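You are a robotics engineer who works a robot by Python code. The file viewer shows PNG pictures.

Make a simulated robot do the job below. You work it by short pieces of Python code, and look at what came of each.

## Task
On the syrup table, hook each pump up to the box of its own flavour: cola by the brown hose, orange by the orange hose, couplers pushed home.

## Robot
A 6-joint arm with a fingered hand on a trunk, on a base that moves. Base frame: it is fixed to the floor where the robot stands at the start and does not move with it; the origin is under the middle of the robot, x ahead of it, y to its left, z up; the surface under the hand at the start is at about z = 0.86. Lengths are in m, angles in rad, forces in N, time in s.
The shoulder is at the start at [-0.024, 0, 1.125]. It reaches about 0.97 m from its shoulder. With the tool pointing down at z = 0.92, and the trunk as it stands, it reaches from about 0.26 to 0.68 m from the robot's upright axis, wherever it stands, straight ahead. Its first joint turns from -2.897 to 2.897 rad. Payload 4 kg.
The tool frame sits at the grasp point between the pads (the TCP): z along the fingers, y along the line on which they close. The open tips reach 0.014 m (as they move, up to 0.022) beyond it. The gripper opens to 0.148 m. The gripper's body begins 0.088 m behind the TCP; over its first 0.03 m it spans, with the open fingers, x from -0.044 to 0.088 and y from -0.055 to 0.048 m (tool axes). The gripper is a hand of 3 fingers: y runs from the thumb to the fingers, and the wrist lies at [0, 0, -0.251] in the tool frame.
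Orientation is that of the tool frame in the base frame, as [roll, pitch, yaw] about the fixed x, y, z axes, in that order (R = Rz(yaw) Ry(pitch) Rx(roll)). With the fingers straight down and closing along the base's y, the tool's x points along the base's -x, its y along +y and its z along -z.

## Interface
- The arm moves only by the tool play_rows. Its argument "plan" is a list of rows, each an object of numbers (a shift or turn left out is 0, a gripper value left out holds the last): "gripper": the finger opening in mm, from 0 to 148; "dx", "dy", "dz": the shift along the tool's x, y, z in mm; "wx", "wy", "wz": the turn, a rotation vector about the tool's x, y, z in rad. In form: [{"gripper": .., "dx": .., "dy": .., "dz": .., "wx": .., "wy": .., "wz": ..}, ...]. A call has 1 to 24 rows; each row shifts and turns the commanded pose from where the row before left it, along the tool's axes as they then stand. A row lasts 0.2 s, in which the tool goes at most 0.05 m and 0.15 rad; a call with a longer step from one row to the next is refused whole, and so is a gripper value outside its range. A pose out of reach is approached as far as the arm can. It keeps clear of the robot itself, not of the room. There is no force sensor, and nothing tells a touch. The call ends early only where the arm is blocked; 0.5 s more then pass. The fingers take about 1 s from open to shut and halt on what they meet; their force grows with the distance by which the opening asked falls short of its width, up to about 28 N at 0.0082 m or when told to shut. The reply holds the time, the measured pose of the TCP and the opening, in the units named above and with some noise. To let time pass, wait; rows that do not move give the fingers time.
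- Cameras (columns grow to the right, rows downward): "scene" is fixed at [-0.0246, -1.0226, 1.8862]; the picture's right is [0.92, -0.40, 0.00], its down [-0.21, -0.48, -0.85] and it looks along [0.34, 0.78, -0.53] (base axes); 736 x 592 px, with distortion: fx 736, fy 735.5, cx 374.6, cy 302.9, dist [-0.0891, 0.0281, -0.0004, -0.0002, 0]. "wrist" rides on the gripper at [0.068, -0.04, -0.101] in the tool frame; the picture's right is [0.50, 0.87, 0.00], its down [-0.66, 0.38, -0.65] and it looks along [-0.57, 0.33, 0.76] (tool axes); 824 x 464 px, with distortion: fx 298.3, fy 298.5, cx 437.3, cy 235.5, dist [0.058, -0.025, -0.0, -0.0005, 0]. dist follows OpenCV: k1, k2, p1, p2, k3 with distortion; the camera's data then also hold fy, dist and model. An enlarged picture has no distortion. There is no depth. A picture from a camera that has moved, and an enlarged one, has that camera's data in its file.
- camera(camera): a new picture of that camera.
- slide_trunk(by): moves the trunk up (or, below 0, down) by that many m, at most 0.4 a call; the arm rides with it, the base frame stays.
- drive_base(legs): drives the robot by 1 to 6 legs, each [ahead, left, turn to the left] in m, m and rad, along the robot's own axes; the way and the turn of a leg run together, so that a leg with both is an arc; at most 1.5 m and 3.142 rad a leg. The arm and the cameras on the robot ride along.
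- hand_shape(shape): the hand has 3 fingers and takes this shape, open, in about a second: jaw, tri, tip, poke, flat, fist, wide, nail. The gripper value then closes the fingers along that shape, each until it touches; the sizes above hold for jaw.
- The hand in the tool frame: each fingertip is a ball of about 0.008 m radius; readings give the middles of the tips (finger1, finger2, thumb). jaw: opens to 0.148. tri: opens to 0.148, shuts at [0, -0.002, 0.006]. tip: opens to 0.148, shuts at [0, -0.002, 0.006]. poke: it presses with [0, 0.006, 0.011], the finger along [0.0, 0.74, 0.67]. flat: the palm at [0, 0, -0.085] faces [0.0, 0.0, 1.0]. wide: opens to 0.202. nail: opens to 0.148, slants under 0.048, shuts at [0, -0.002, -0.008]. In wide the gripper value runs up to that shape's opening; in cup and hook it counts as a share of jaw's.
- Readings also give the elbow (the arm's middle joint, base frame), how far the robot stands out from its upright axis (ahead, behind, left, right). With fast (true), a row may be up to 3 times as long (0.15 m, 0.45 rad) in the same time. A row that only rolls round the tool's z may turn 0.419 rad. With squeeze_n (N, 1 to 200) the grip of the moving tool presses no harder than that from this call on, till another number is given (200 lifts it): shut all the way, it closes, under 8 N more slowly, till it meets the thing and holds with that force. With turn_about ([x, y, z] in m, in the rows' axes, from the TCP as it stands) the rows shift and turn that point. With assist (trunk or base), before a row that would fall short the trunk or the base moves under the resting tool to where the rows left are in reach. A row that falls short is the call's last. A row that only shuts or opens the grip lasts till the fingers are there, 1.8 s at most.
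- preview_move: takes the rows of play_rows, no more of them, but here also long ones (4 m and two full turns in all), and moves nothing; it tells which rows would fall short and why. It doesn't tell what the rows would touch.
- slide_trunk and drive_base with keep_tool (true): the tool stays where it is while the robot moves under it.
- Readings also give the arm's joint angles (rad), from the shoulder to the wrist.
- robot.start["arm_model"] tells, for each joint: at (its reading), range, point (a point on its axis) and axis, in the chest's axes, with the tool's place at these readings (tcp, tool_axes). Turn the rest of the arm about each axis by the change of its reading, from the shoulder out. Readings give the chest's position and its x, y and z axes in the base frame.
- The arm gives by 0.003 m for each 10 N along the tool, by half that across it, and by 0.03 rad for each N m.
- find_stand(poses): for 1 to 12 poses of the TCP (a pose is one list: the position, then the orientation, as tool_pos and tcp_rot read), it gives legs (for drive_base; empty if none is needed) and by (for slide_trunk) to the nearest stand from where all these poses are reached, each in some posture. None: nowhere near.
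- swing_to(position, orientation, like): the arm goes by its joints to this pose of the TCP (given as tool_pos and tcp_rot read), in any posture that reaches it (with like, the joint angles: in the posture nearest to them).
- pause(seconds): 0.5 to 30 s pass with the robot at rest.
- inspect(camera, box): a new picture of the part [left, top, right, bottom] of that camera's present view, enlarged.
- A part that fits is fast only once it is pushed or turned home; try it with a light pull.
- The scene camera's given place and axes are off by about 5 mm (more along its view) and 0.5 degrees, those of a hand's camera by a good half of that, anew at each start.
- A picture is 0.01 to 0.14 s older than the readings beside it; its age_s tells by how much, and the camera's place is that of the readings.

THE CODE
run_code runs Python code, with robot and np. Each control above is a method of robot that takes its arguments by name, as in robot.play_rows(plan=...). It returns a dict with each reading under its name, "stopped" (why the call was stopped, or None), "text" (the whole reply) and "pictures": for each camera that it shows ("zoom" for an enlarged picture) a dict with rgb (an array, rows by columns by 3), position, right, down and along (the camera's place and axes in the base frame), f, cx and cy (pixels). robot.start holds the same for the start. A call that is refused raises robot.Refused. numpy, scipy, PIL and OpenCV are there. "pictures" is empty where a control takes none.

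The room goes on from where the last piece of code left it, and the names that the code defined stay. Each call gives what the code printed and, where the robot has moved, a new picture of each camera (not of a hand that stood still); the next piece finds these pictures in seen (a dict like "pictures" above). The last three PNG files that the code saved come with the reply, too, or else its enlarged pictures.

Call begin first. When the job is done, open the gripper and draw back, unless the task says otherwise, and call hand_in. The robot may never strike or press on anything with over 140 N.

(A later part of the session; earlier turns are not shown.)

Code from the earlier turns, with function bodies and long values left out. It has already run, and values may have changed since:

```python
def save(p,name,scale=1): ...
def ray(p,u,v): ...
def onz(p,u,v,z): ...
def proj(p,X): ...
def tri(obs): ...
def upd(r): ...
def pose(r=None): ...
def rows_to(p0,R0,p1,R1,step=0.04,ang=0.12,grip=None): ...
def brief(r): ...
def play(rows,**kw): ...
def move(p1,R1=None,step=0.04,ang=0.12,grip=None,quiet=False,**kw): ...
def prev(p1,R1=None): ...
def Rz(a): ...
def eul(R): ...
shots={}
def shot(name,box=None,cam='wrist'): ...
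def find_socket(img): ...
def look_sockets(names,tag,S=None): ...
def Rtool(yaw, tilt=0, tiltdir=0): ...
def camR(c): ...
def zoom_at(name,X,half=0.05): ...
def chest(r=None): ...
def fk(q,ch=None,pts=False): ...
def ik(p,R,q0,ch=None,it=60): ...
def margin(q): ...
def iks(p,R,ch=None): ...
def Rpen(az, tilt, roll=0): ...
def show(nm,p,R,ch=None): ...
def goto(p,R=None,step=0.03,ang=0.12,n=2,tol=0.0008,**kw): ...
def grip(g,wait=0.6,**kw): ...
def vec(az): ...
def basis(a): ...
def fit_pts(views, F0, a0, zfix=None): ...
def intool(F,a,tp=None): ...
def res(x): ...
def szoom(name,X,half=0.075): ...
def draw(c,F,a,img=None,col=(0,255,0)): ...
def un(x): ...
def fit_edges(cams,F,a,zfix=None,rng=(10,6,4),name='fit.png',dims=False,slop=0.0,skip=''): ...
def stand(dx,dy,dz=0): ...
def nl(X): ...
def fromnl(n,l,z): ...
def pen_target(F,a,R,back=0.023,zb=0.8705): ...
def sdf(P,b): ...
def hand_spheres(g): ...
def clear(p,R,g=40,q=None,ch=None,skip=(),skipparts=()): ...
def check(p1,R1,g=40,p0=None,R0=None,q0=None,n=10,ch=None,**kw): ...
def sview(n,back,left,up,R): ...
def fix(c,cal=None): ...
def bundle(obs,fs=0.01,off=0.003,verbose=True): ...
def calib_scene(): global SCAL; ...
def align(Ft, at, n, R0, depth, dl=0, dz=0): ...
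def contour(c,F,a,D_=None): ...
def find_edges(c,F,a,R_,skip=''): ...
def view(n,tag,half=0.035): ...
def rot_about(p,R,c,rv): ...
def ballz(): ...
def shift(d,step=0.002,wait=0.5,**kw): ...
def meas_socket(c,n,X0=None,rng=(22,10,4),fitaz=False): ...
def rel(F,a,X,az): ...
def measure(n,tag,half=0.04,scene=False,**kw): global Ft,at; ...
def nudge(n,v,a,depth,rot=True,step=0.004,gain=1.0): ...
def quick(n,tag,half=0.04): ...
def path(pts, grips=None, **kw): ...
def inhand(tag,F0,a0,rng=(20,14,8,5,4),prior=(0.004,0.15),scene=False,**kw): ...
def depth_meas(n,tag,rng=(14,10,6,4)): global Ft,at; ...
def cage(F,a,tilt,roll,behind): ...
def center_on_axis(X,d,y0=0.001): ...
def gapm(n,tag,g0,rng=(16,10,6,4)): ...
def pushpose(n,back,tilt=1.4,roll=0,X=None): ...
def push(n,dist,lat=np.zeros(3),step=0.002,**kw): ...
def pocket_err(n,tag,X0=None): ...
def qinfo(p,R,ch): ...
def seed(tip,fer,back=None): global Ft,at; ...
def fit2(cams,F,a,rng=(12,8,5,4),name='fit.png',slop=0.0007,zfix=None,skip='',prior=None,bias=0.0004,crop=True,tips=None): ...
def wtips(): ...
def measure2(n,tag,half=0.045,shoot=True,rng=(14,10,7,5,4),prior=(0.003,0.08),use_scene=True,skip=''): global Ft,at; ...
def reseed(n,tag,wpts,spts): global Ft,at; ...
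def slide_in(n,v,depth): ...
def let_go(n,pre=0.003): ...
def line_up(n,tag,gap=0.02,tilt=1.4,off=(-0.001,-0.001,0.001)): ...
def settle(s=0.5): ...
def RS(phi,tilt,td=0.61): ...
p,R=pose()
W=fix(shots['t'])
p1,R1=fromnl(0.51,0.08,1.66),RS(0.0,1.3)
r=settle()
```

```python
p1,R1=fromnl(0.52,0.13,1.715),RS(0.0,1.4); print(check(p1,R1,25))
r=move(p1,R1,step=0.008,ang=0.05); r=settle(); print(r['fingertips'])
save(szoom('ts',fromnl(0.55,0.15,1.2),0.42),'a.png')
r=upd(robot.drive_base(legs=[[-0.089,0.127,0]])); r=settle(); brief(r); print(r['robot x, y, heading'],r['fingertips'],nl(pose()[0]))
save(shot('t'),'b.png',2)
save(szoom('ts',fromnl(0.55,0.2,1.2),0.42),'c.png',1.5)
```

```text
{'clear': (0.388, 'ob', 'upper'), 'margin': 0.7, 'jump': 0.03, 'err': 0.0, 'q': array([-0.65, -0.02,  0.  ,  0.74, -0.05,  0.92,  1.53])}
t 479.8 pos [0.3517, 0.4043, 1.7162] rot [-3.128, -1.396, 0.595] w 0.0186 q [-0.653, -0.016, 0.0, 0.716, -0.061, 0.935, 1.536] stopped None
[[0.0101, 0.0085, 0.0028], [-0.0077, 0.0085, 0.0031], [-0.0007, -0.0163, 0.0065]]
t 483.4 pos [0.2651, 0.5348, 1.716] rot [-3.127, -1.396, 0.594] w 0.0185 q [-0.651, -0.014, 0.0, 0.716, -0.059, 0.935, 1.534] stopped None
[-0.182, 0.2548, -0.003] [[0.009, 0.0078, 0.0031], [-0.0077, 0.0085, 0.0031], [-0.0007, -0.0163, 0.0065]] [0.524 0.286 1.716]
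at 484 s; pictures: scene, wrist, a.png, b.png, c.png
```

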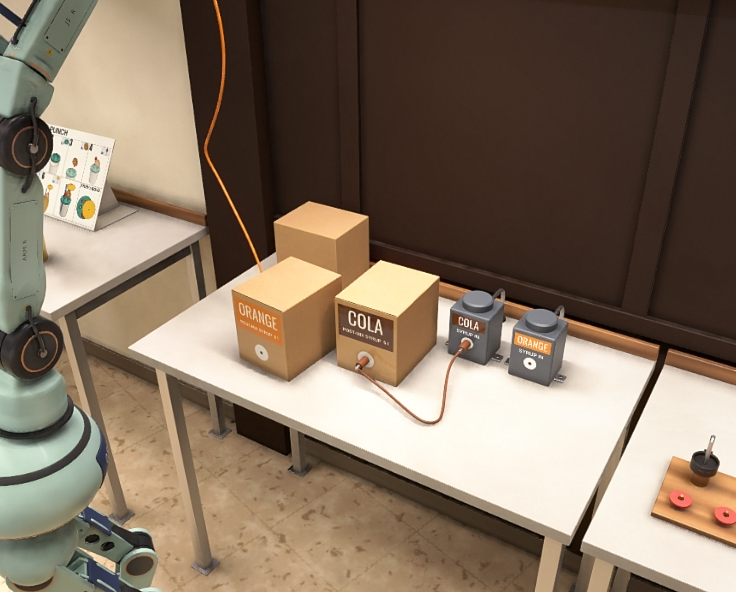

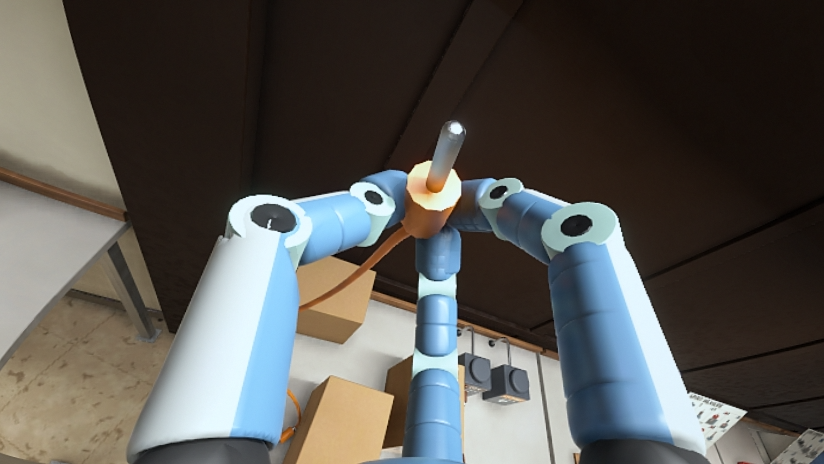

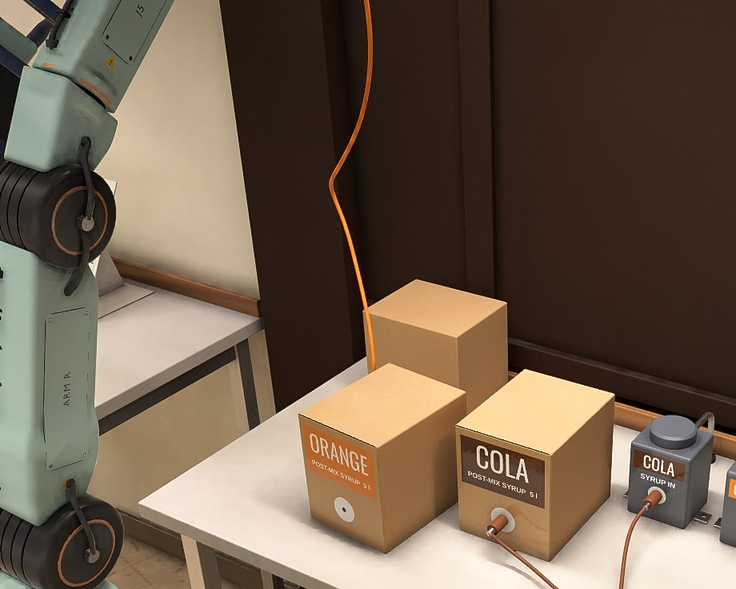

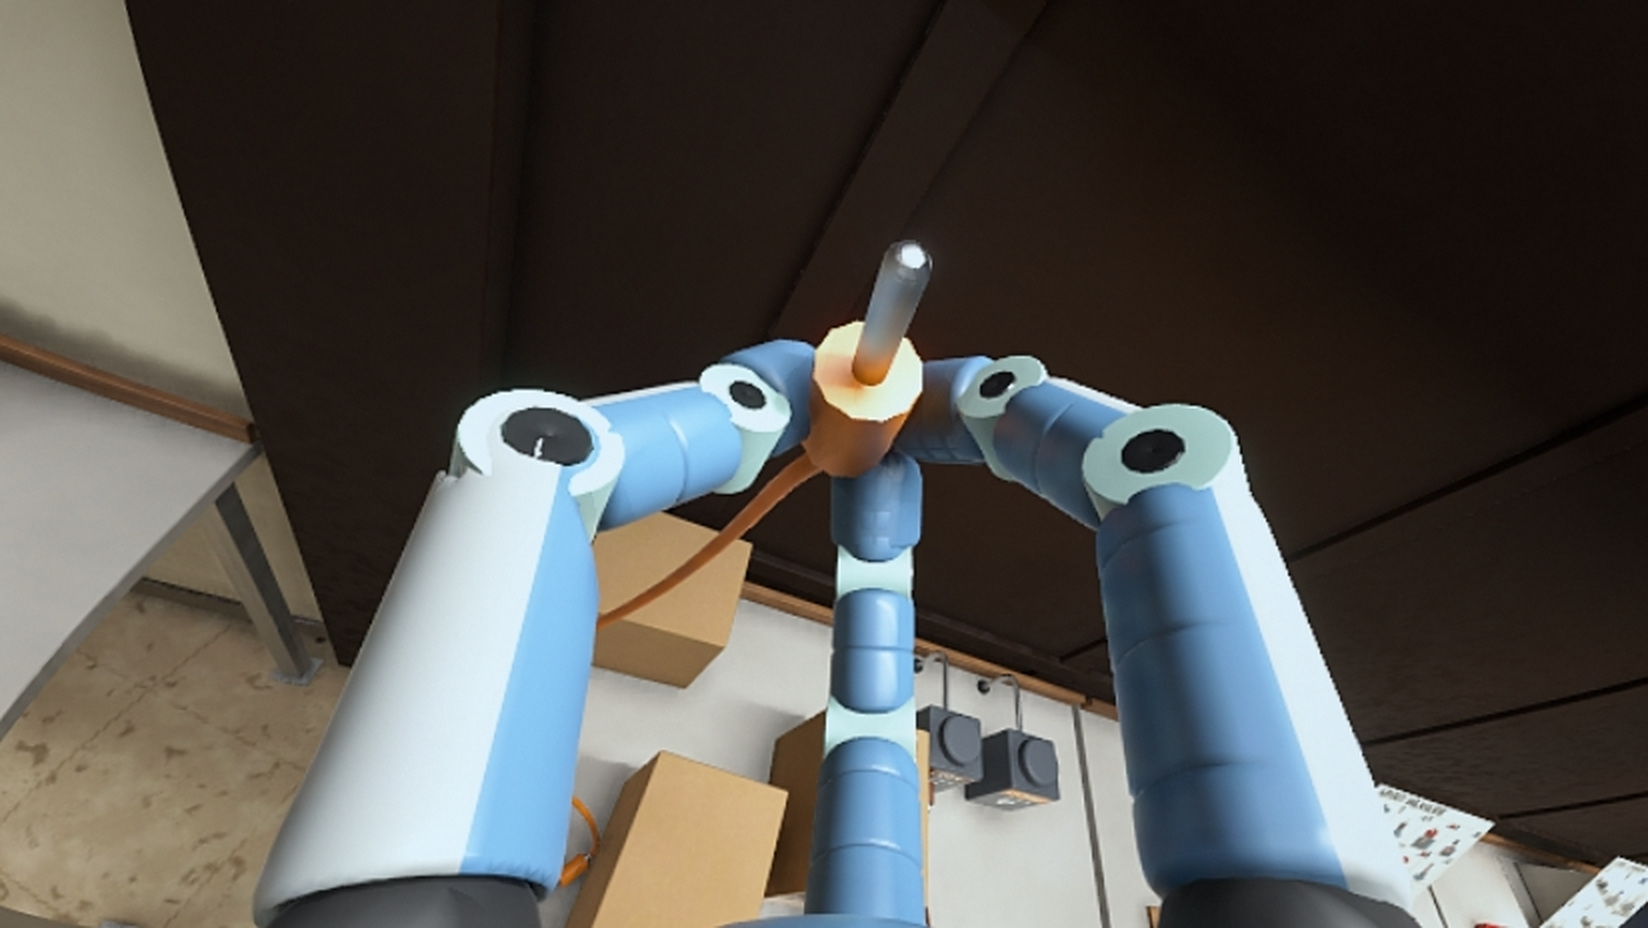

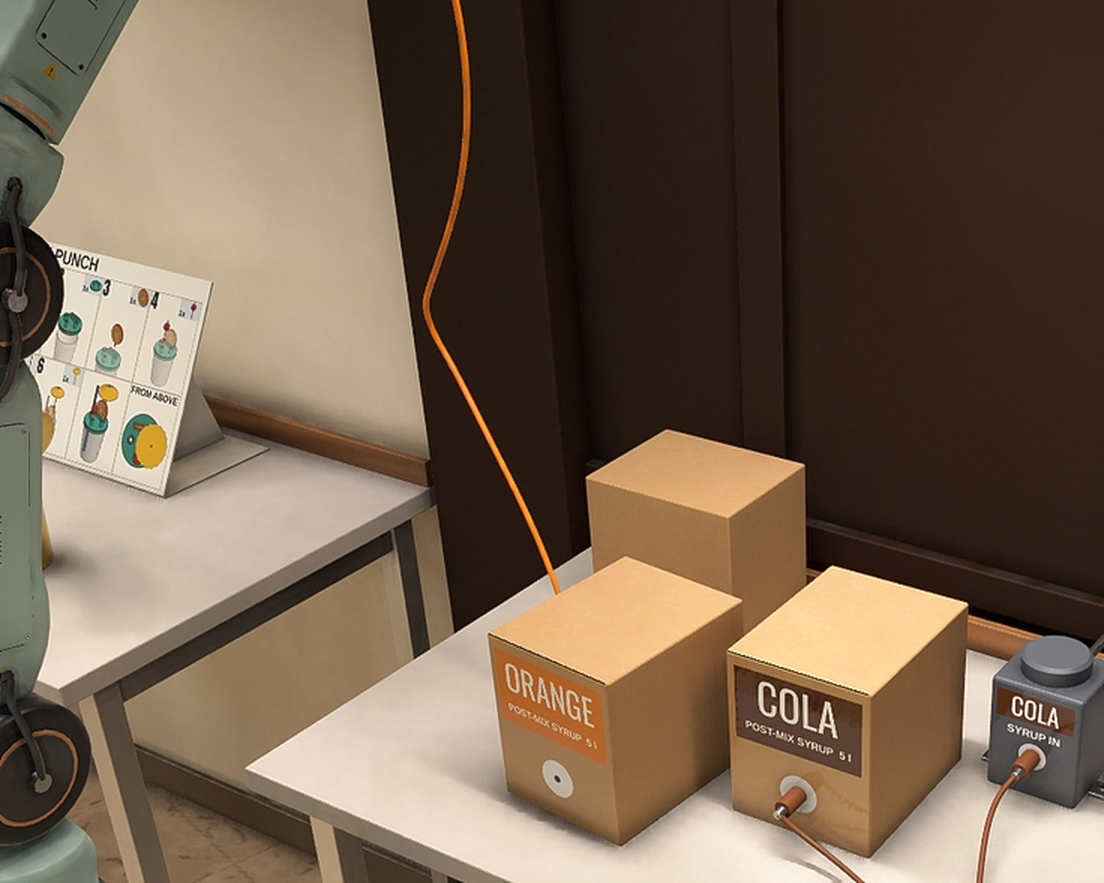

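```python
W=fix(shots['t'])
for nm,uv in dict(Bbody=(286,435),Bfer=(294,427)).items():
    print(nm,nl(onz(W,uv[0],uv[1],0.88)),nl(onz(W,uv[0],uv[1],0.92)))
for (n_,l_,z_,t_,td) in [(0.38,0.38,1.74,1.3,0.75),(0.36,0.40,1.74,1.3,0.85),(0.36,0.40,1.72,1.2,0.85)]:
    p1,R1=fromnl(n_,l_,z_),RS(td-0.61,t_,td); print(check(p1,R1,25)); prev(p1,R1)
```

```text
Bbody [0.518 0.218 0.88 ] [0.515 0.223 0.92 ]
Bfer [0.535 0.207 0.88 ] [0.531 0.212 0.92 ]
{'clear': (0.406, 'ob', 'upper'), 'margin': 0.68, 'jump': 0.11, 'err': 0.0, 'q': array([-1.3 , -0.18,  0.  ,  0.72, -0.58,  1.29,  1.76])}
every row is in reach
fingertips at the last pose, as now bent (base frame): [[0.103, 0.526, 1.748], [0.1, 0.522, 1.73], [0.087, 0.544, 1.738]]
{'clear': (0.407, 'ob', 'upper'), 'margin': 0.7, 'jump': 0.14, 'err': 0.0, 'q': array([-1.36, -0.22,  0.  ,  0.76, -0.55,  1.29,  1.74])}
every row is in reach
fingertips at the last pose, as now bent (base frame): [[0.076, 0.532, 1.748], [0.072, 0.528, 1.73], [0.058, 0.548, 1.738]]
{'clear': (0.407, 'ob', 'upper'), 'margin': 0.61, 'jump': 0.12, 'err': 0.0, 'q': array([-1.33, -0.18,  0.  ,  0.7 , -0.5 ,  1.4 ,  1.71])}
every row is in reach
fingertips at the last pose, as now bent (base frame): [[0.076, 0.532, 1.727], [0.072, 0.527, 1.71], [0.058, 0.548, 1.718]]
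at 484 s; pictures: scene, wrist
```

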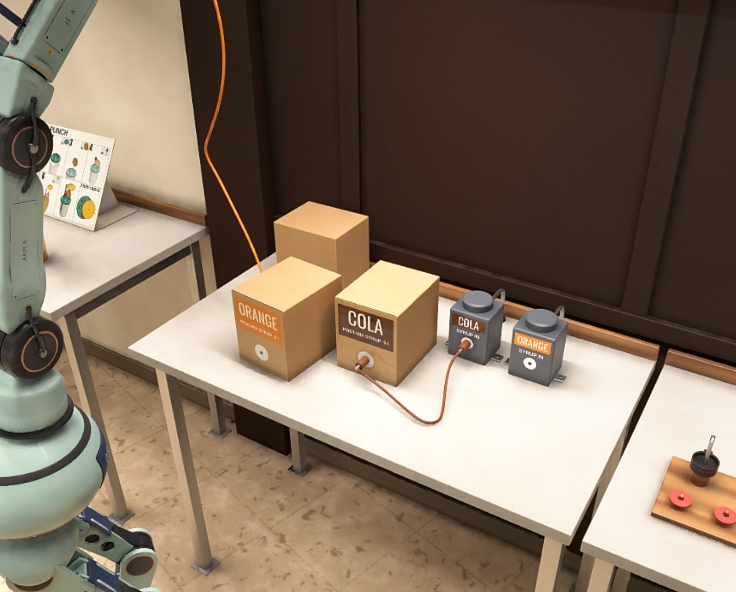

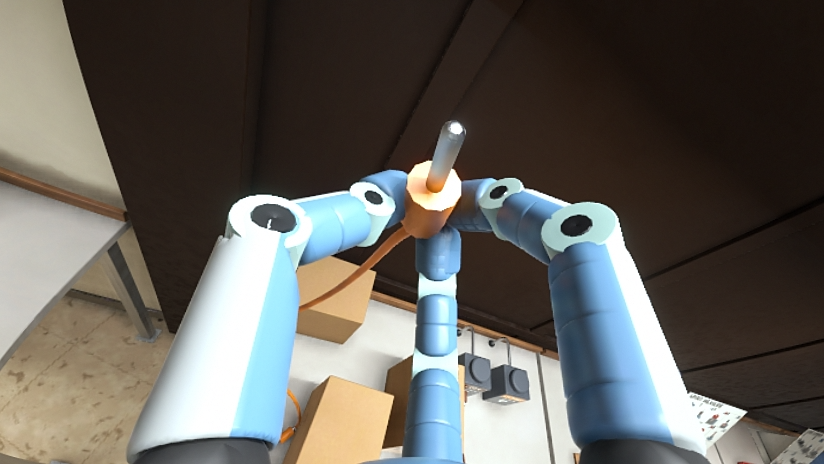

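```python
p1,R1=fromnl(0.39,0.42,1.735),RS(0.24,1.3,0.85); print(check(p1,R1,25))
r=move(p1,R1,step=0.01,ang=0.05); r=settle(); print(r['fingertips'])
save(shot('t'),'b.png',2)
save(szoom('ts',fromnl(0.45,0.25,1.1),0.35),'c.png',1.5)
```

```text
{'clear': (0.406, 'ob', 'upper'), 'margin': 0.69, 'jump': 0.1, 'err': 0.0, 'q': array([-1.32, -0.16,  0.  ,  0.73, -0.5 ,  1.25,  1.74])}
t 488.6 pos [0.081, 0.5661, 1.7354] rot [3.137, -1.302, 0.851] w 0.016 q [-1.312, -0.164, 0.0, 0.74, -0.503, 1.241, 1.738] stopped None
[[0.009, 0.0078, 0.0031], [-0.0077, 0.0085, 0.0031], [0.0001, -0.0148, 0.0058]]
at 490 s; pictures: scene, wrist, b.png, c.png
```

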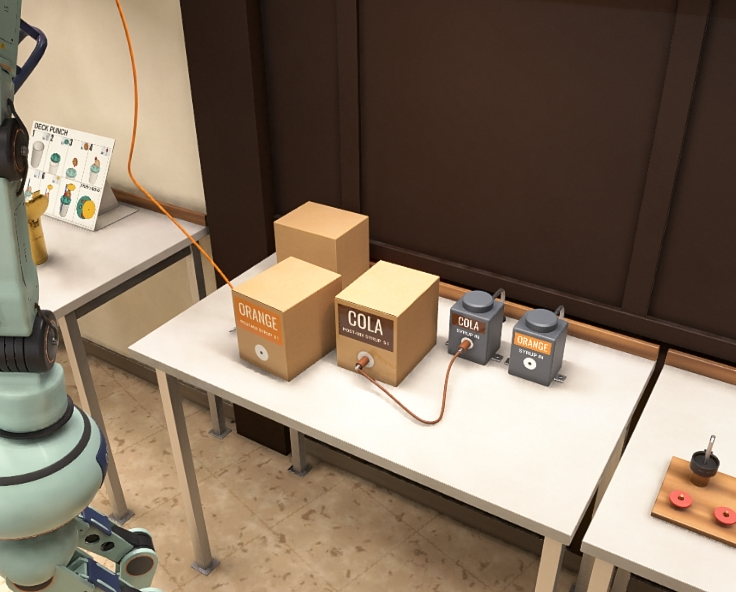

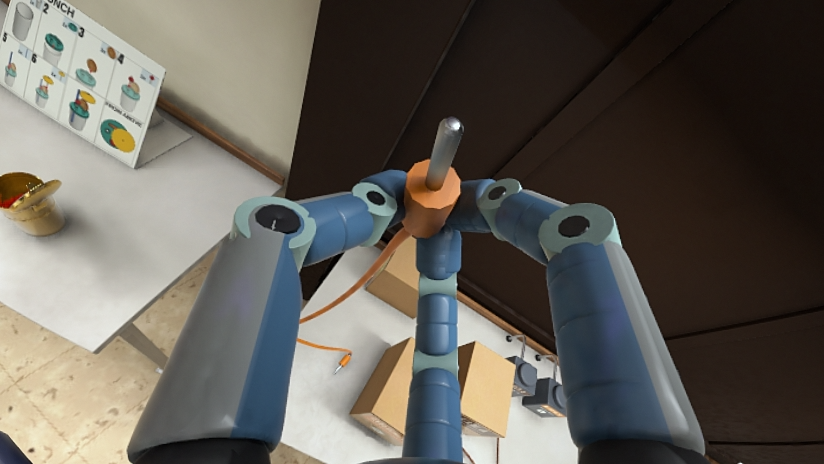

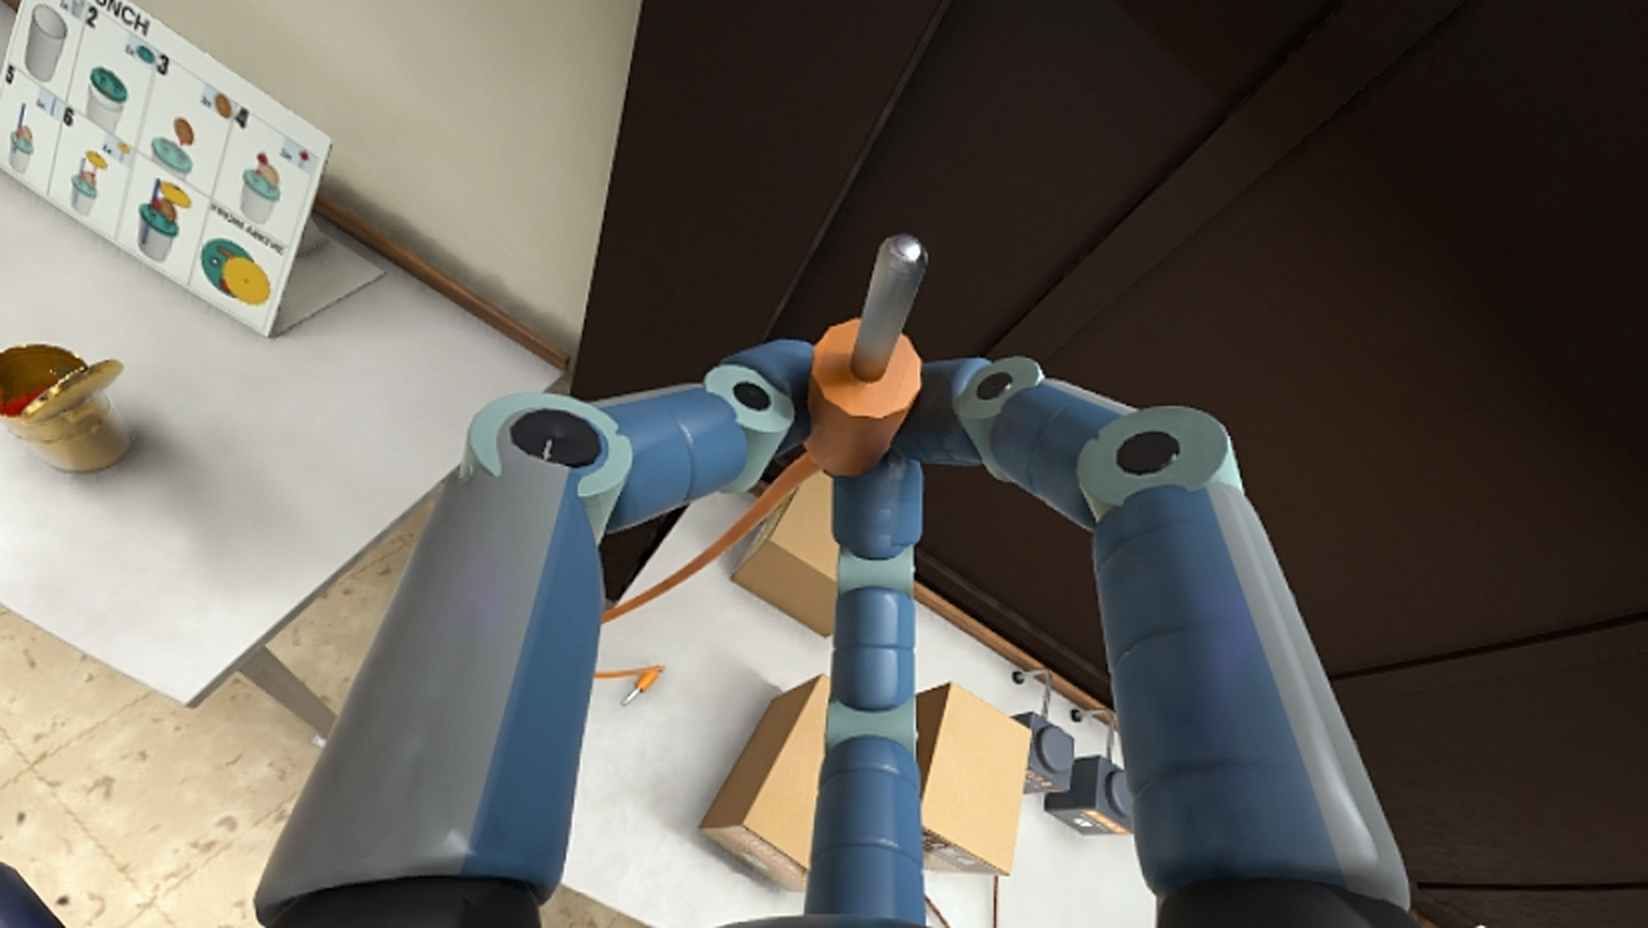

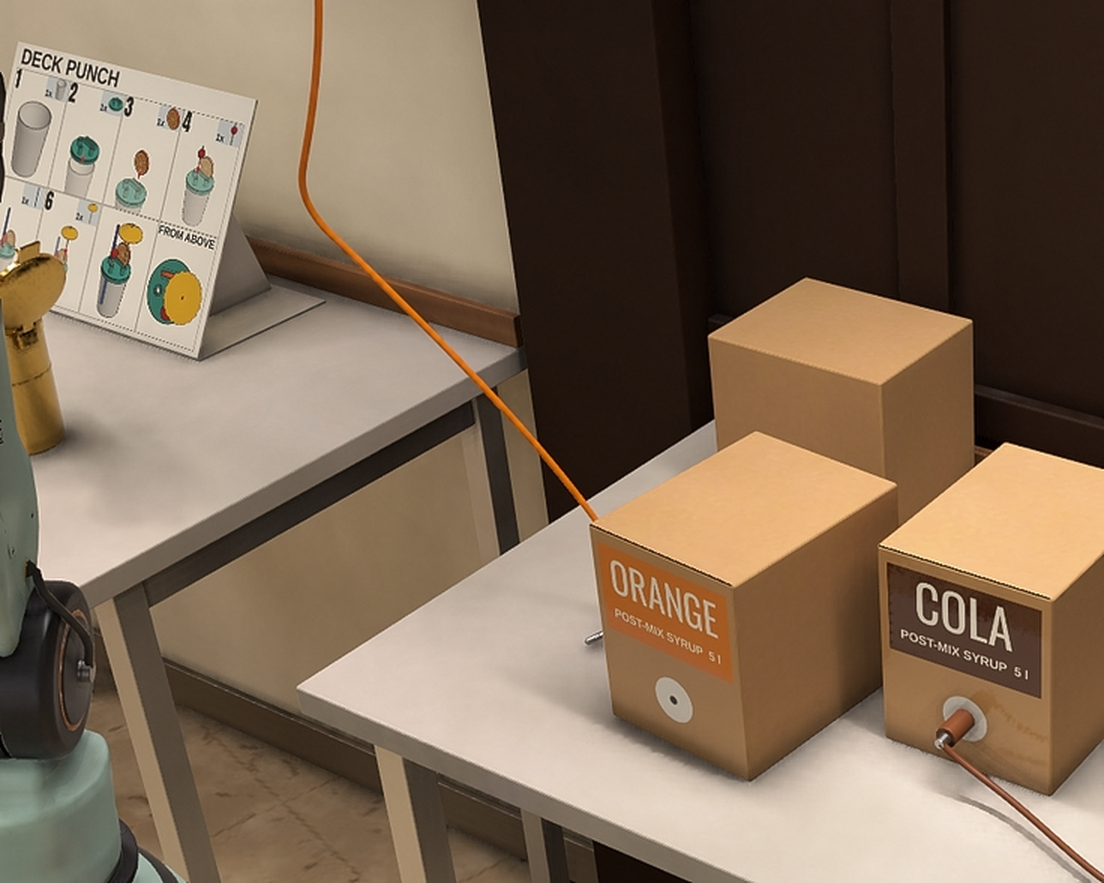

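```python
p1,R1=fromnl(0.34,0.27,1.64),RS(-0.2,0.95); c=check(p1,R1,25); print(c); assert c['margin']>0.1 and c['err']<0.002
r=move(p1,R1,step=0.02,ang=0.08); print(r['fingertips'])
save(shot('t'),'a.png')
r=upd(robot.drive_base(legs=[[0.089,-0.127,0]])); brief(r); print(r['robot x, y, heading'],r['fingertips'],nl(pose()[0]))
save(shot('t'),'b.png',2)
save(szoom('ts',fromnl(0.45,0.15,1.15),0.4),'c.png',1.5)
```

```text
{'clear': (0.418, 'ob', 'upper'), 'margin': 0.52, 'jump': 0.12, 'err': 0.0, 'q': array([-0.53, -0.31,  0.  ,  0.9 ,  0.03,  1.49,  1.66])}
t 495.0 pos [0.1222, 0.4167, 1.6403] rot [-2.868, -0.923, 0.28] w 0.0148 q [-0.546, -0.312, 0.0, 0.904, 0.024, 1.491, 1.667] stopped None
[[0.0087, 0.008, 0.0043], [-0.0084, 0.0078, 0.0041], [0.0001, -0.0148, 0.0058]]
t 497.7 pos [0.2107, 0.2879, 1.6415] rot [-2.87, -0.923, 0.28] w 0.0148 q [-0.546, -0.312, 0.0, 0.902, 0.023, 1.491, 1.667] stopped None
[-0.091, 0.1293, -0.005] [[0.0087, 0.008, 0.0043], [-0.0084, 0.0078, 0.0041], [0.0001, -0.0148, 0.0058]] [0.338 0.115 1.642]
at 498 s; pictures: scene, wrist, a.png, b.png, c.png
```

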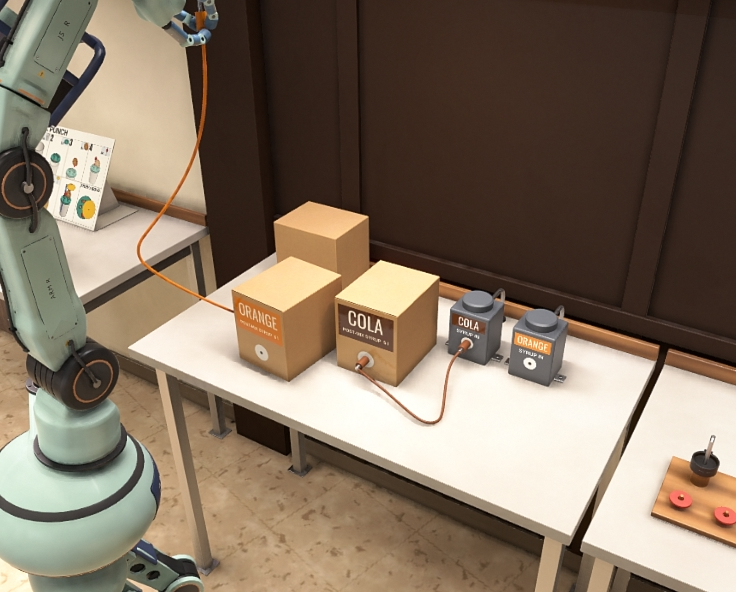

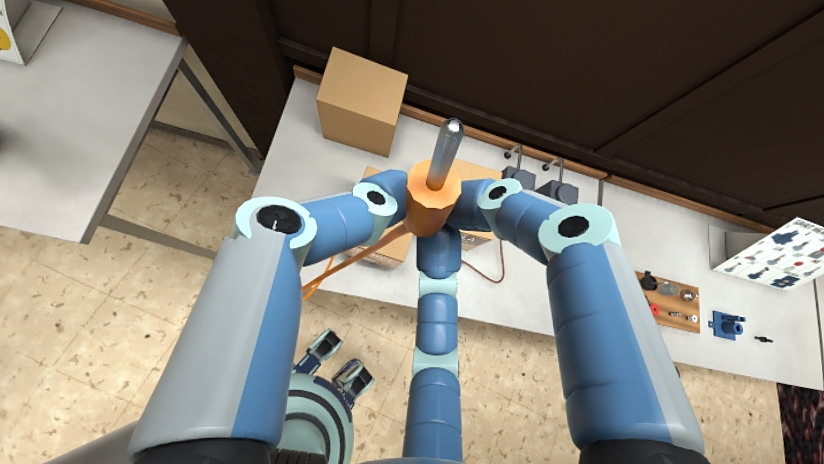

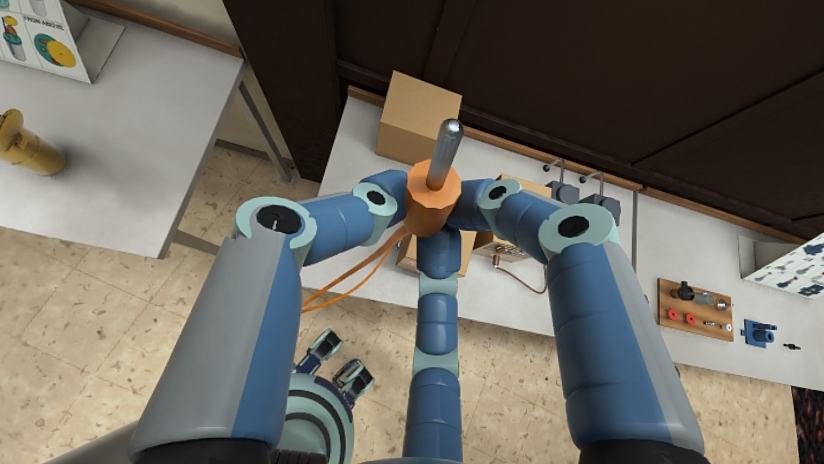

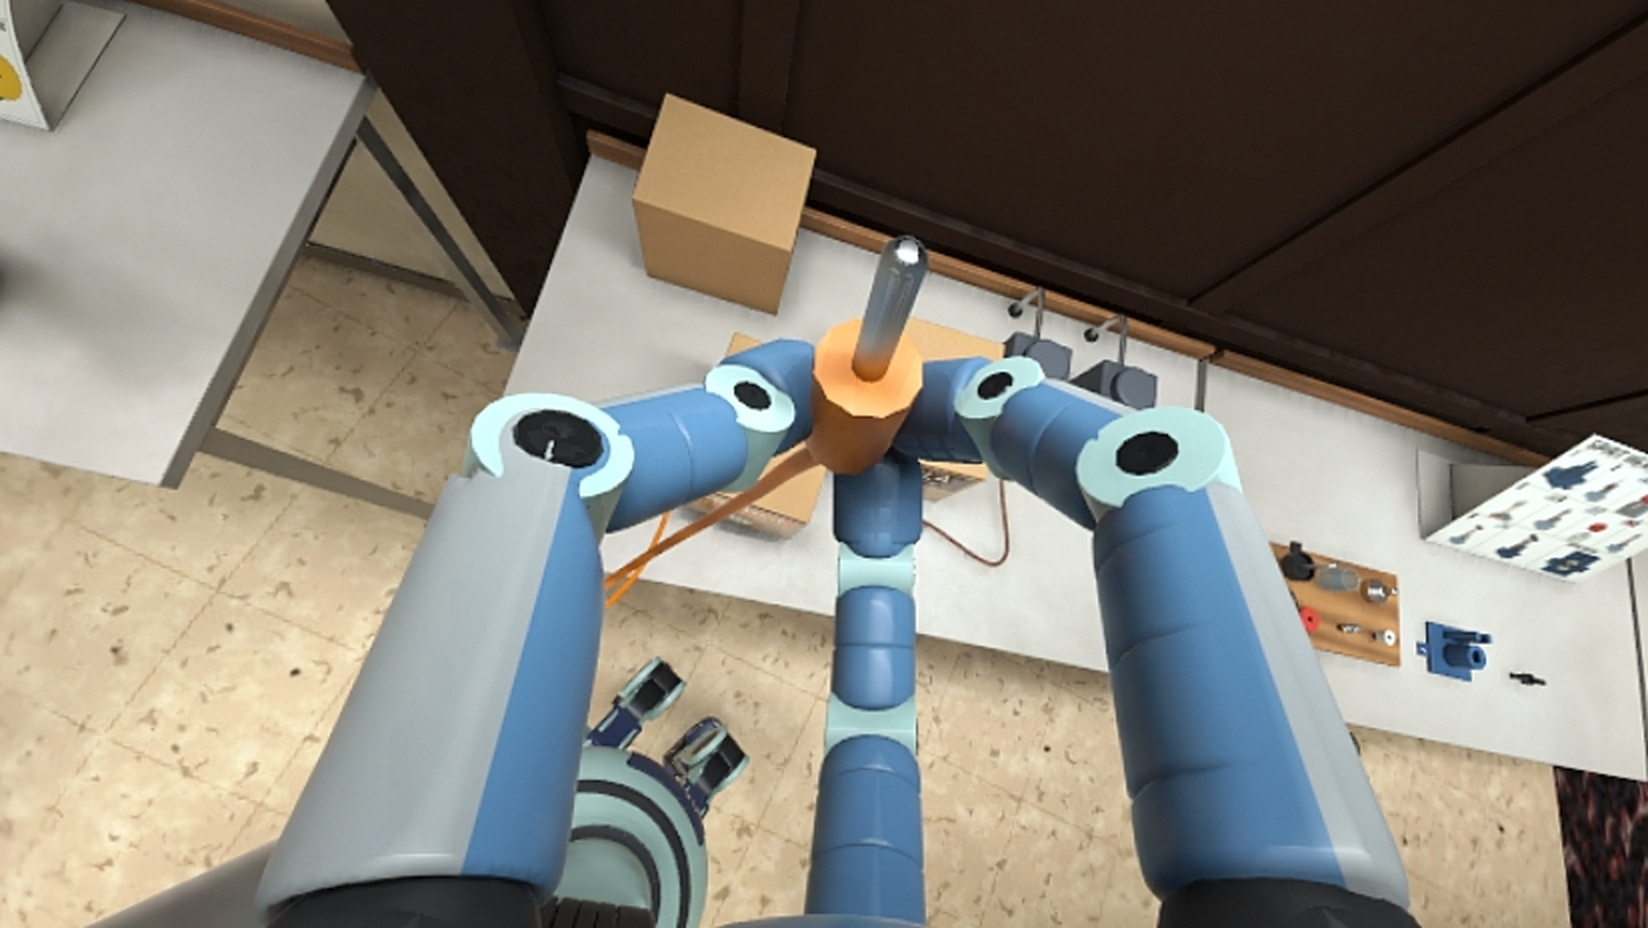

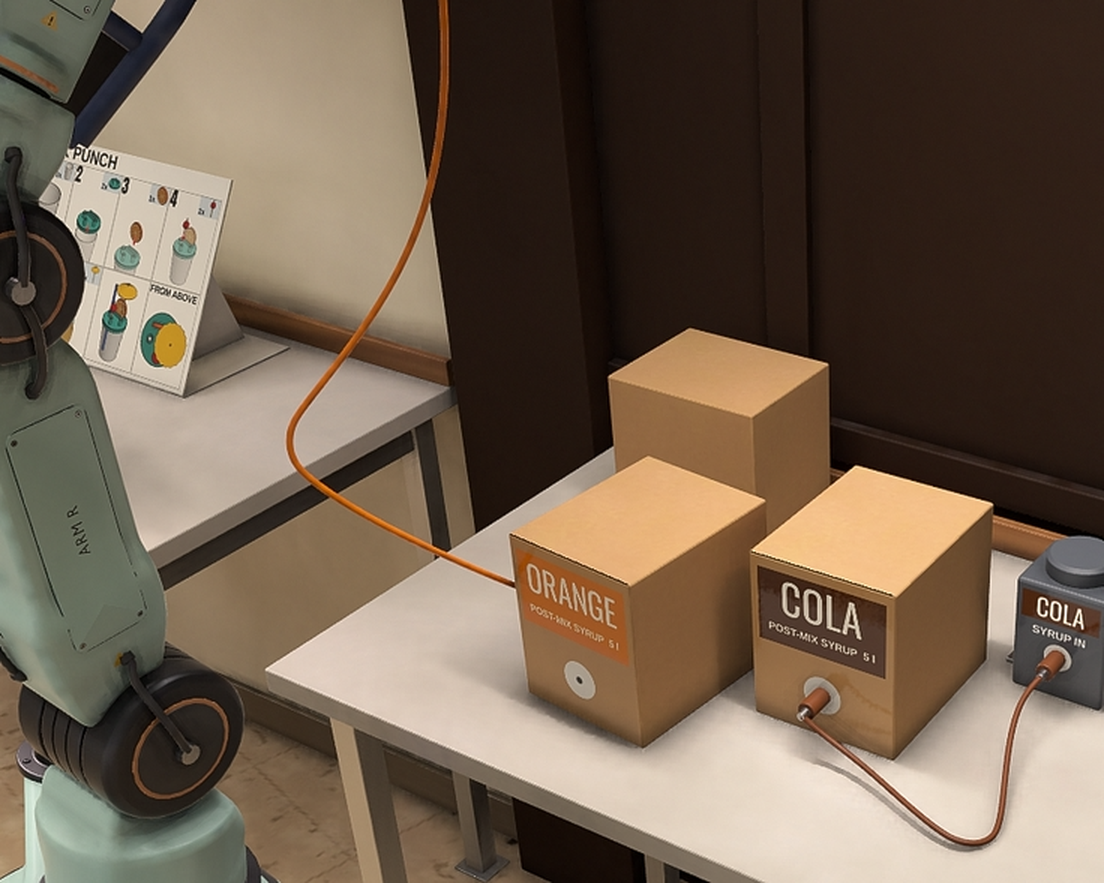

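```python
p1,R1=fromnl(0.38,0.0,1.53),RS(-0.55,0.75); c=check(p1,R1,25); print(c); assert c['margin']>0.1 and c['err']<0.002
r=move(p1,R1,step=0.02,ang=0.08); print(r['fingertips'])
r=upd(robot.drive_base(legs=[[0.091,-0.129,0]])); brief(r); print(r['robot x, y, heading'],r['fingertips'],nl(pose()[0]))
save(shot('t'),'b.png',2)
save(szoom('ts',fromnl(0.42,0.0,1.1),0.4),'c.png',1.5)
```

```text
{'clear': (0.402, 'ob', 'upper'), 'margin': 0.52, 'jump': 0.12, 'err': 0.0, 'q': array([ 0.04, -0.21,  0.  ,  1.1 ,  0.43,  1.49,  1.57])}
t 500.4 pos [0.312, 0.2151, 1.5297] rot [-2.691, -0.625, -0.086] w 0.0148 q [0.04, -0.208, 0.0, 1.105, 0.431, 1.48, 1.569] stopped None
[[0.0087, 0.008, 0.0043], [-0.0084, 0.0078, 0.0041], [0.0001, -0.0148, 0.0058]]
t 502.6 pos [0.4037, 0.0872, 1.5293] rot [-2.691, -0.625, -0.084] w 0.0148 q [0.037, -0.206, 0.0, 1.103, 0.429, 1.478, 1.571] stopped None
[0.0035, -0.0001, -0.004] [[0.0087, 0.008, 0.0043], [-0.0084, 0.0078, 0.0041], [0.0001, -0.0148, 0.0058]] [ 0.381 -0.16   1.529]
at 503 s; pictures: scene, wrist, b.png, c.png
```

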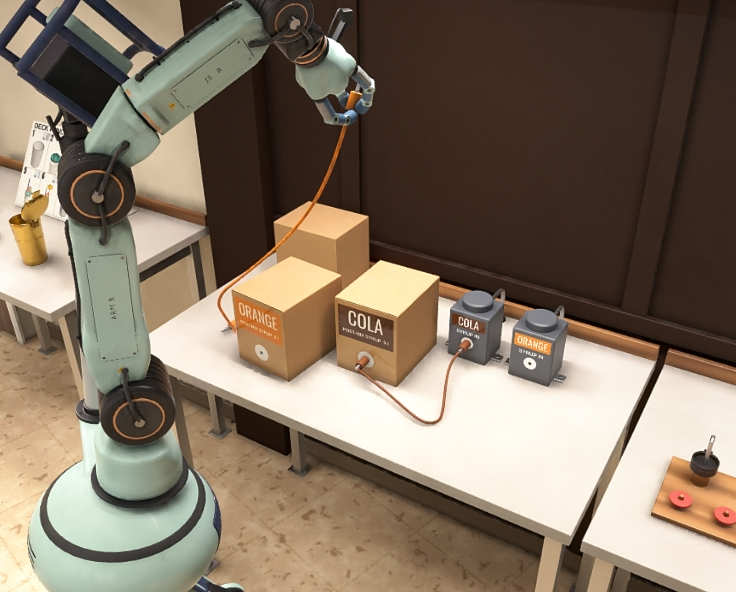

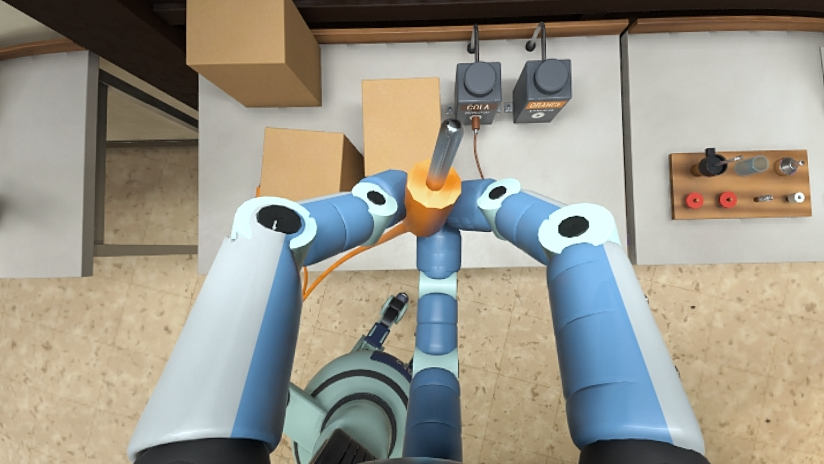

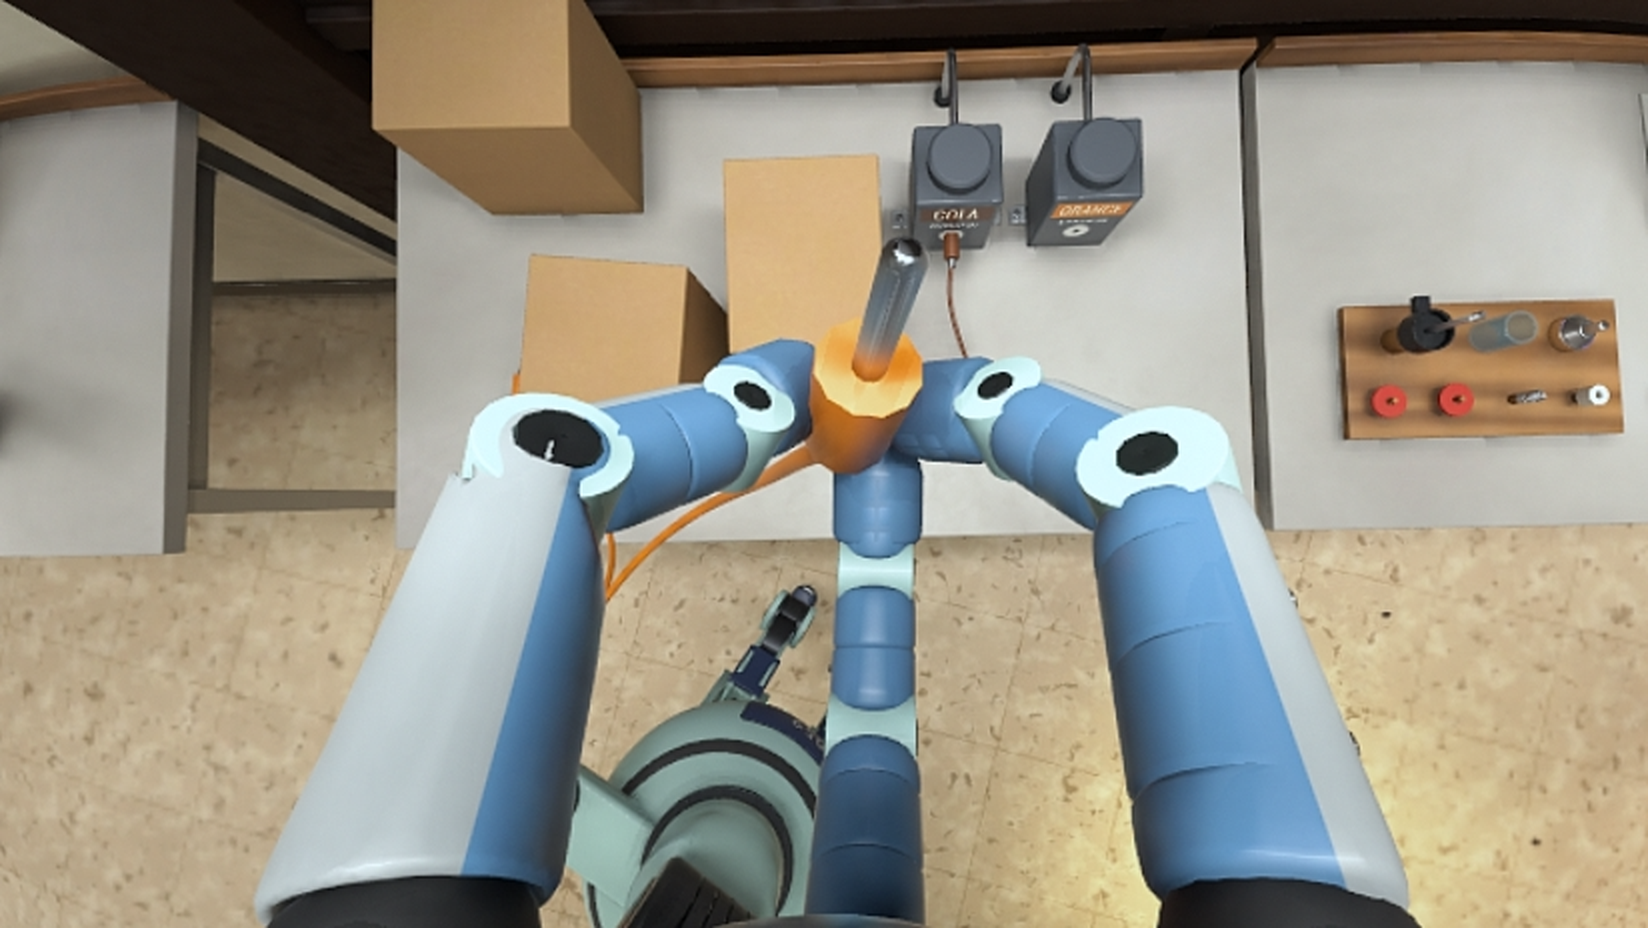

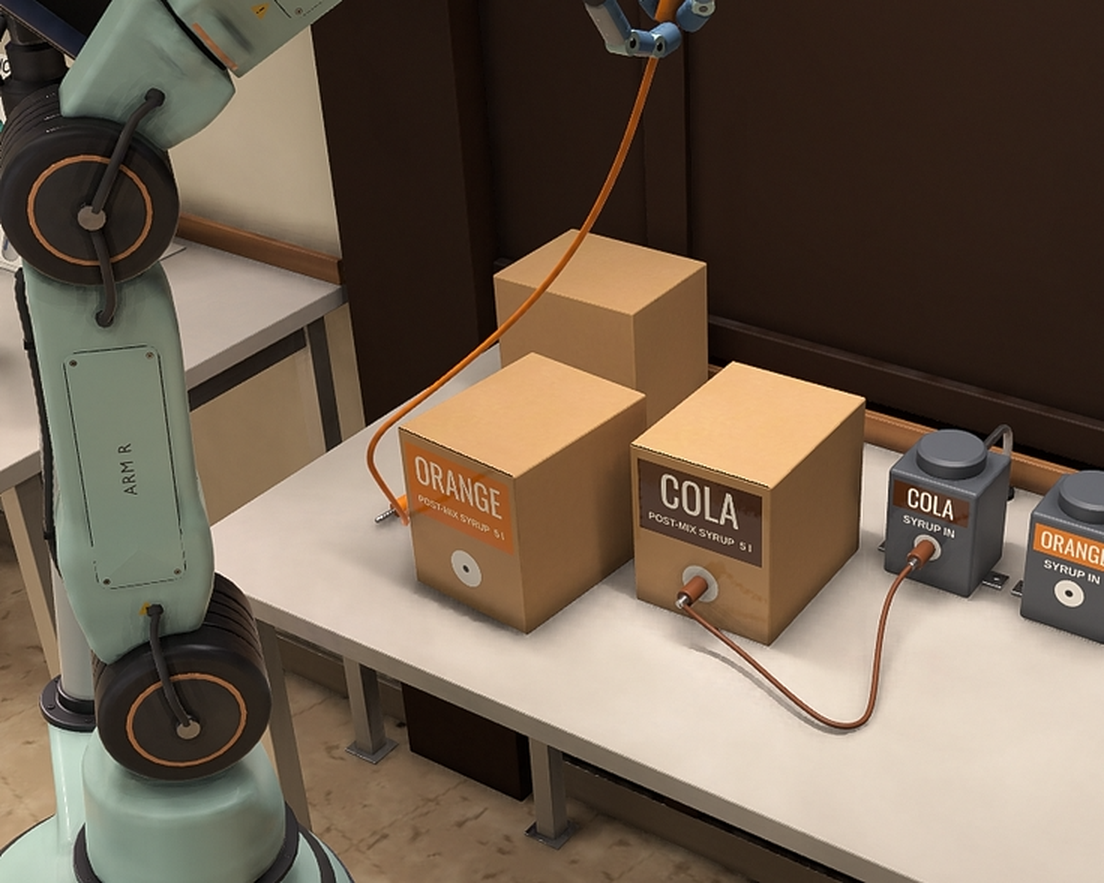

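```python
p1,R1=fromnl(0.47,-0.34,1.27),RS(-0.9,0.4,0.3); c=check(p1,R1,25); print(c); assert c['margin']>0.1 and c['err']<0.002
r=move(p1,R1,step=0.02,ang=0.08); print(r['fingertips'])
save(shot('t'),'b.png',2)
save(szoom('ts',fromnl(0.42,-0.05,1.0),0.4),'c.png',1.5)
```

```text
{'clear': (0.262, 'cb', 'tip'), 'margin': 0.57, 'jump': 0.07, 'err': 0.0, 'q': array([0.08, 0.22, 0.  , 1.21, 0.17, 1.2 , 1.75])}
t 506.7 pos [0.5807, -0.0104, 1.2691] rot [-2.91, -0.337, -0.329] w 0.0148 q [0.077, 0.22, 0.0, 1.223, 0.166, 1.189, 1.749] stopped None
[[0.0087, 0.008, 0.0043], [-0.0084, 0.0078, 0.0041], [0.0001, -0.0148, 0.0058]]
at 508 s; pictures: scene, wrist, b.png, c.png
```

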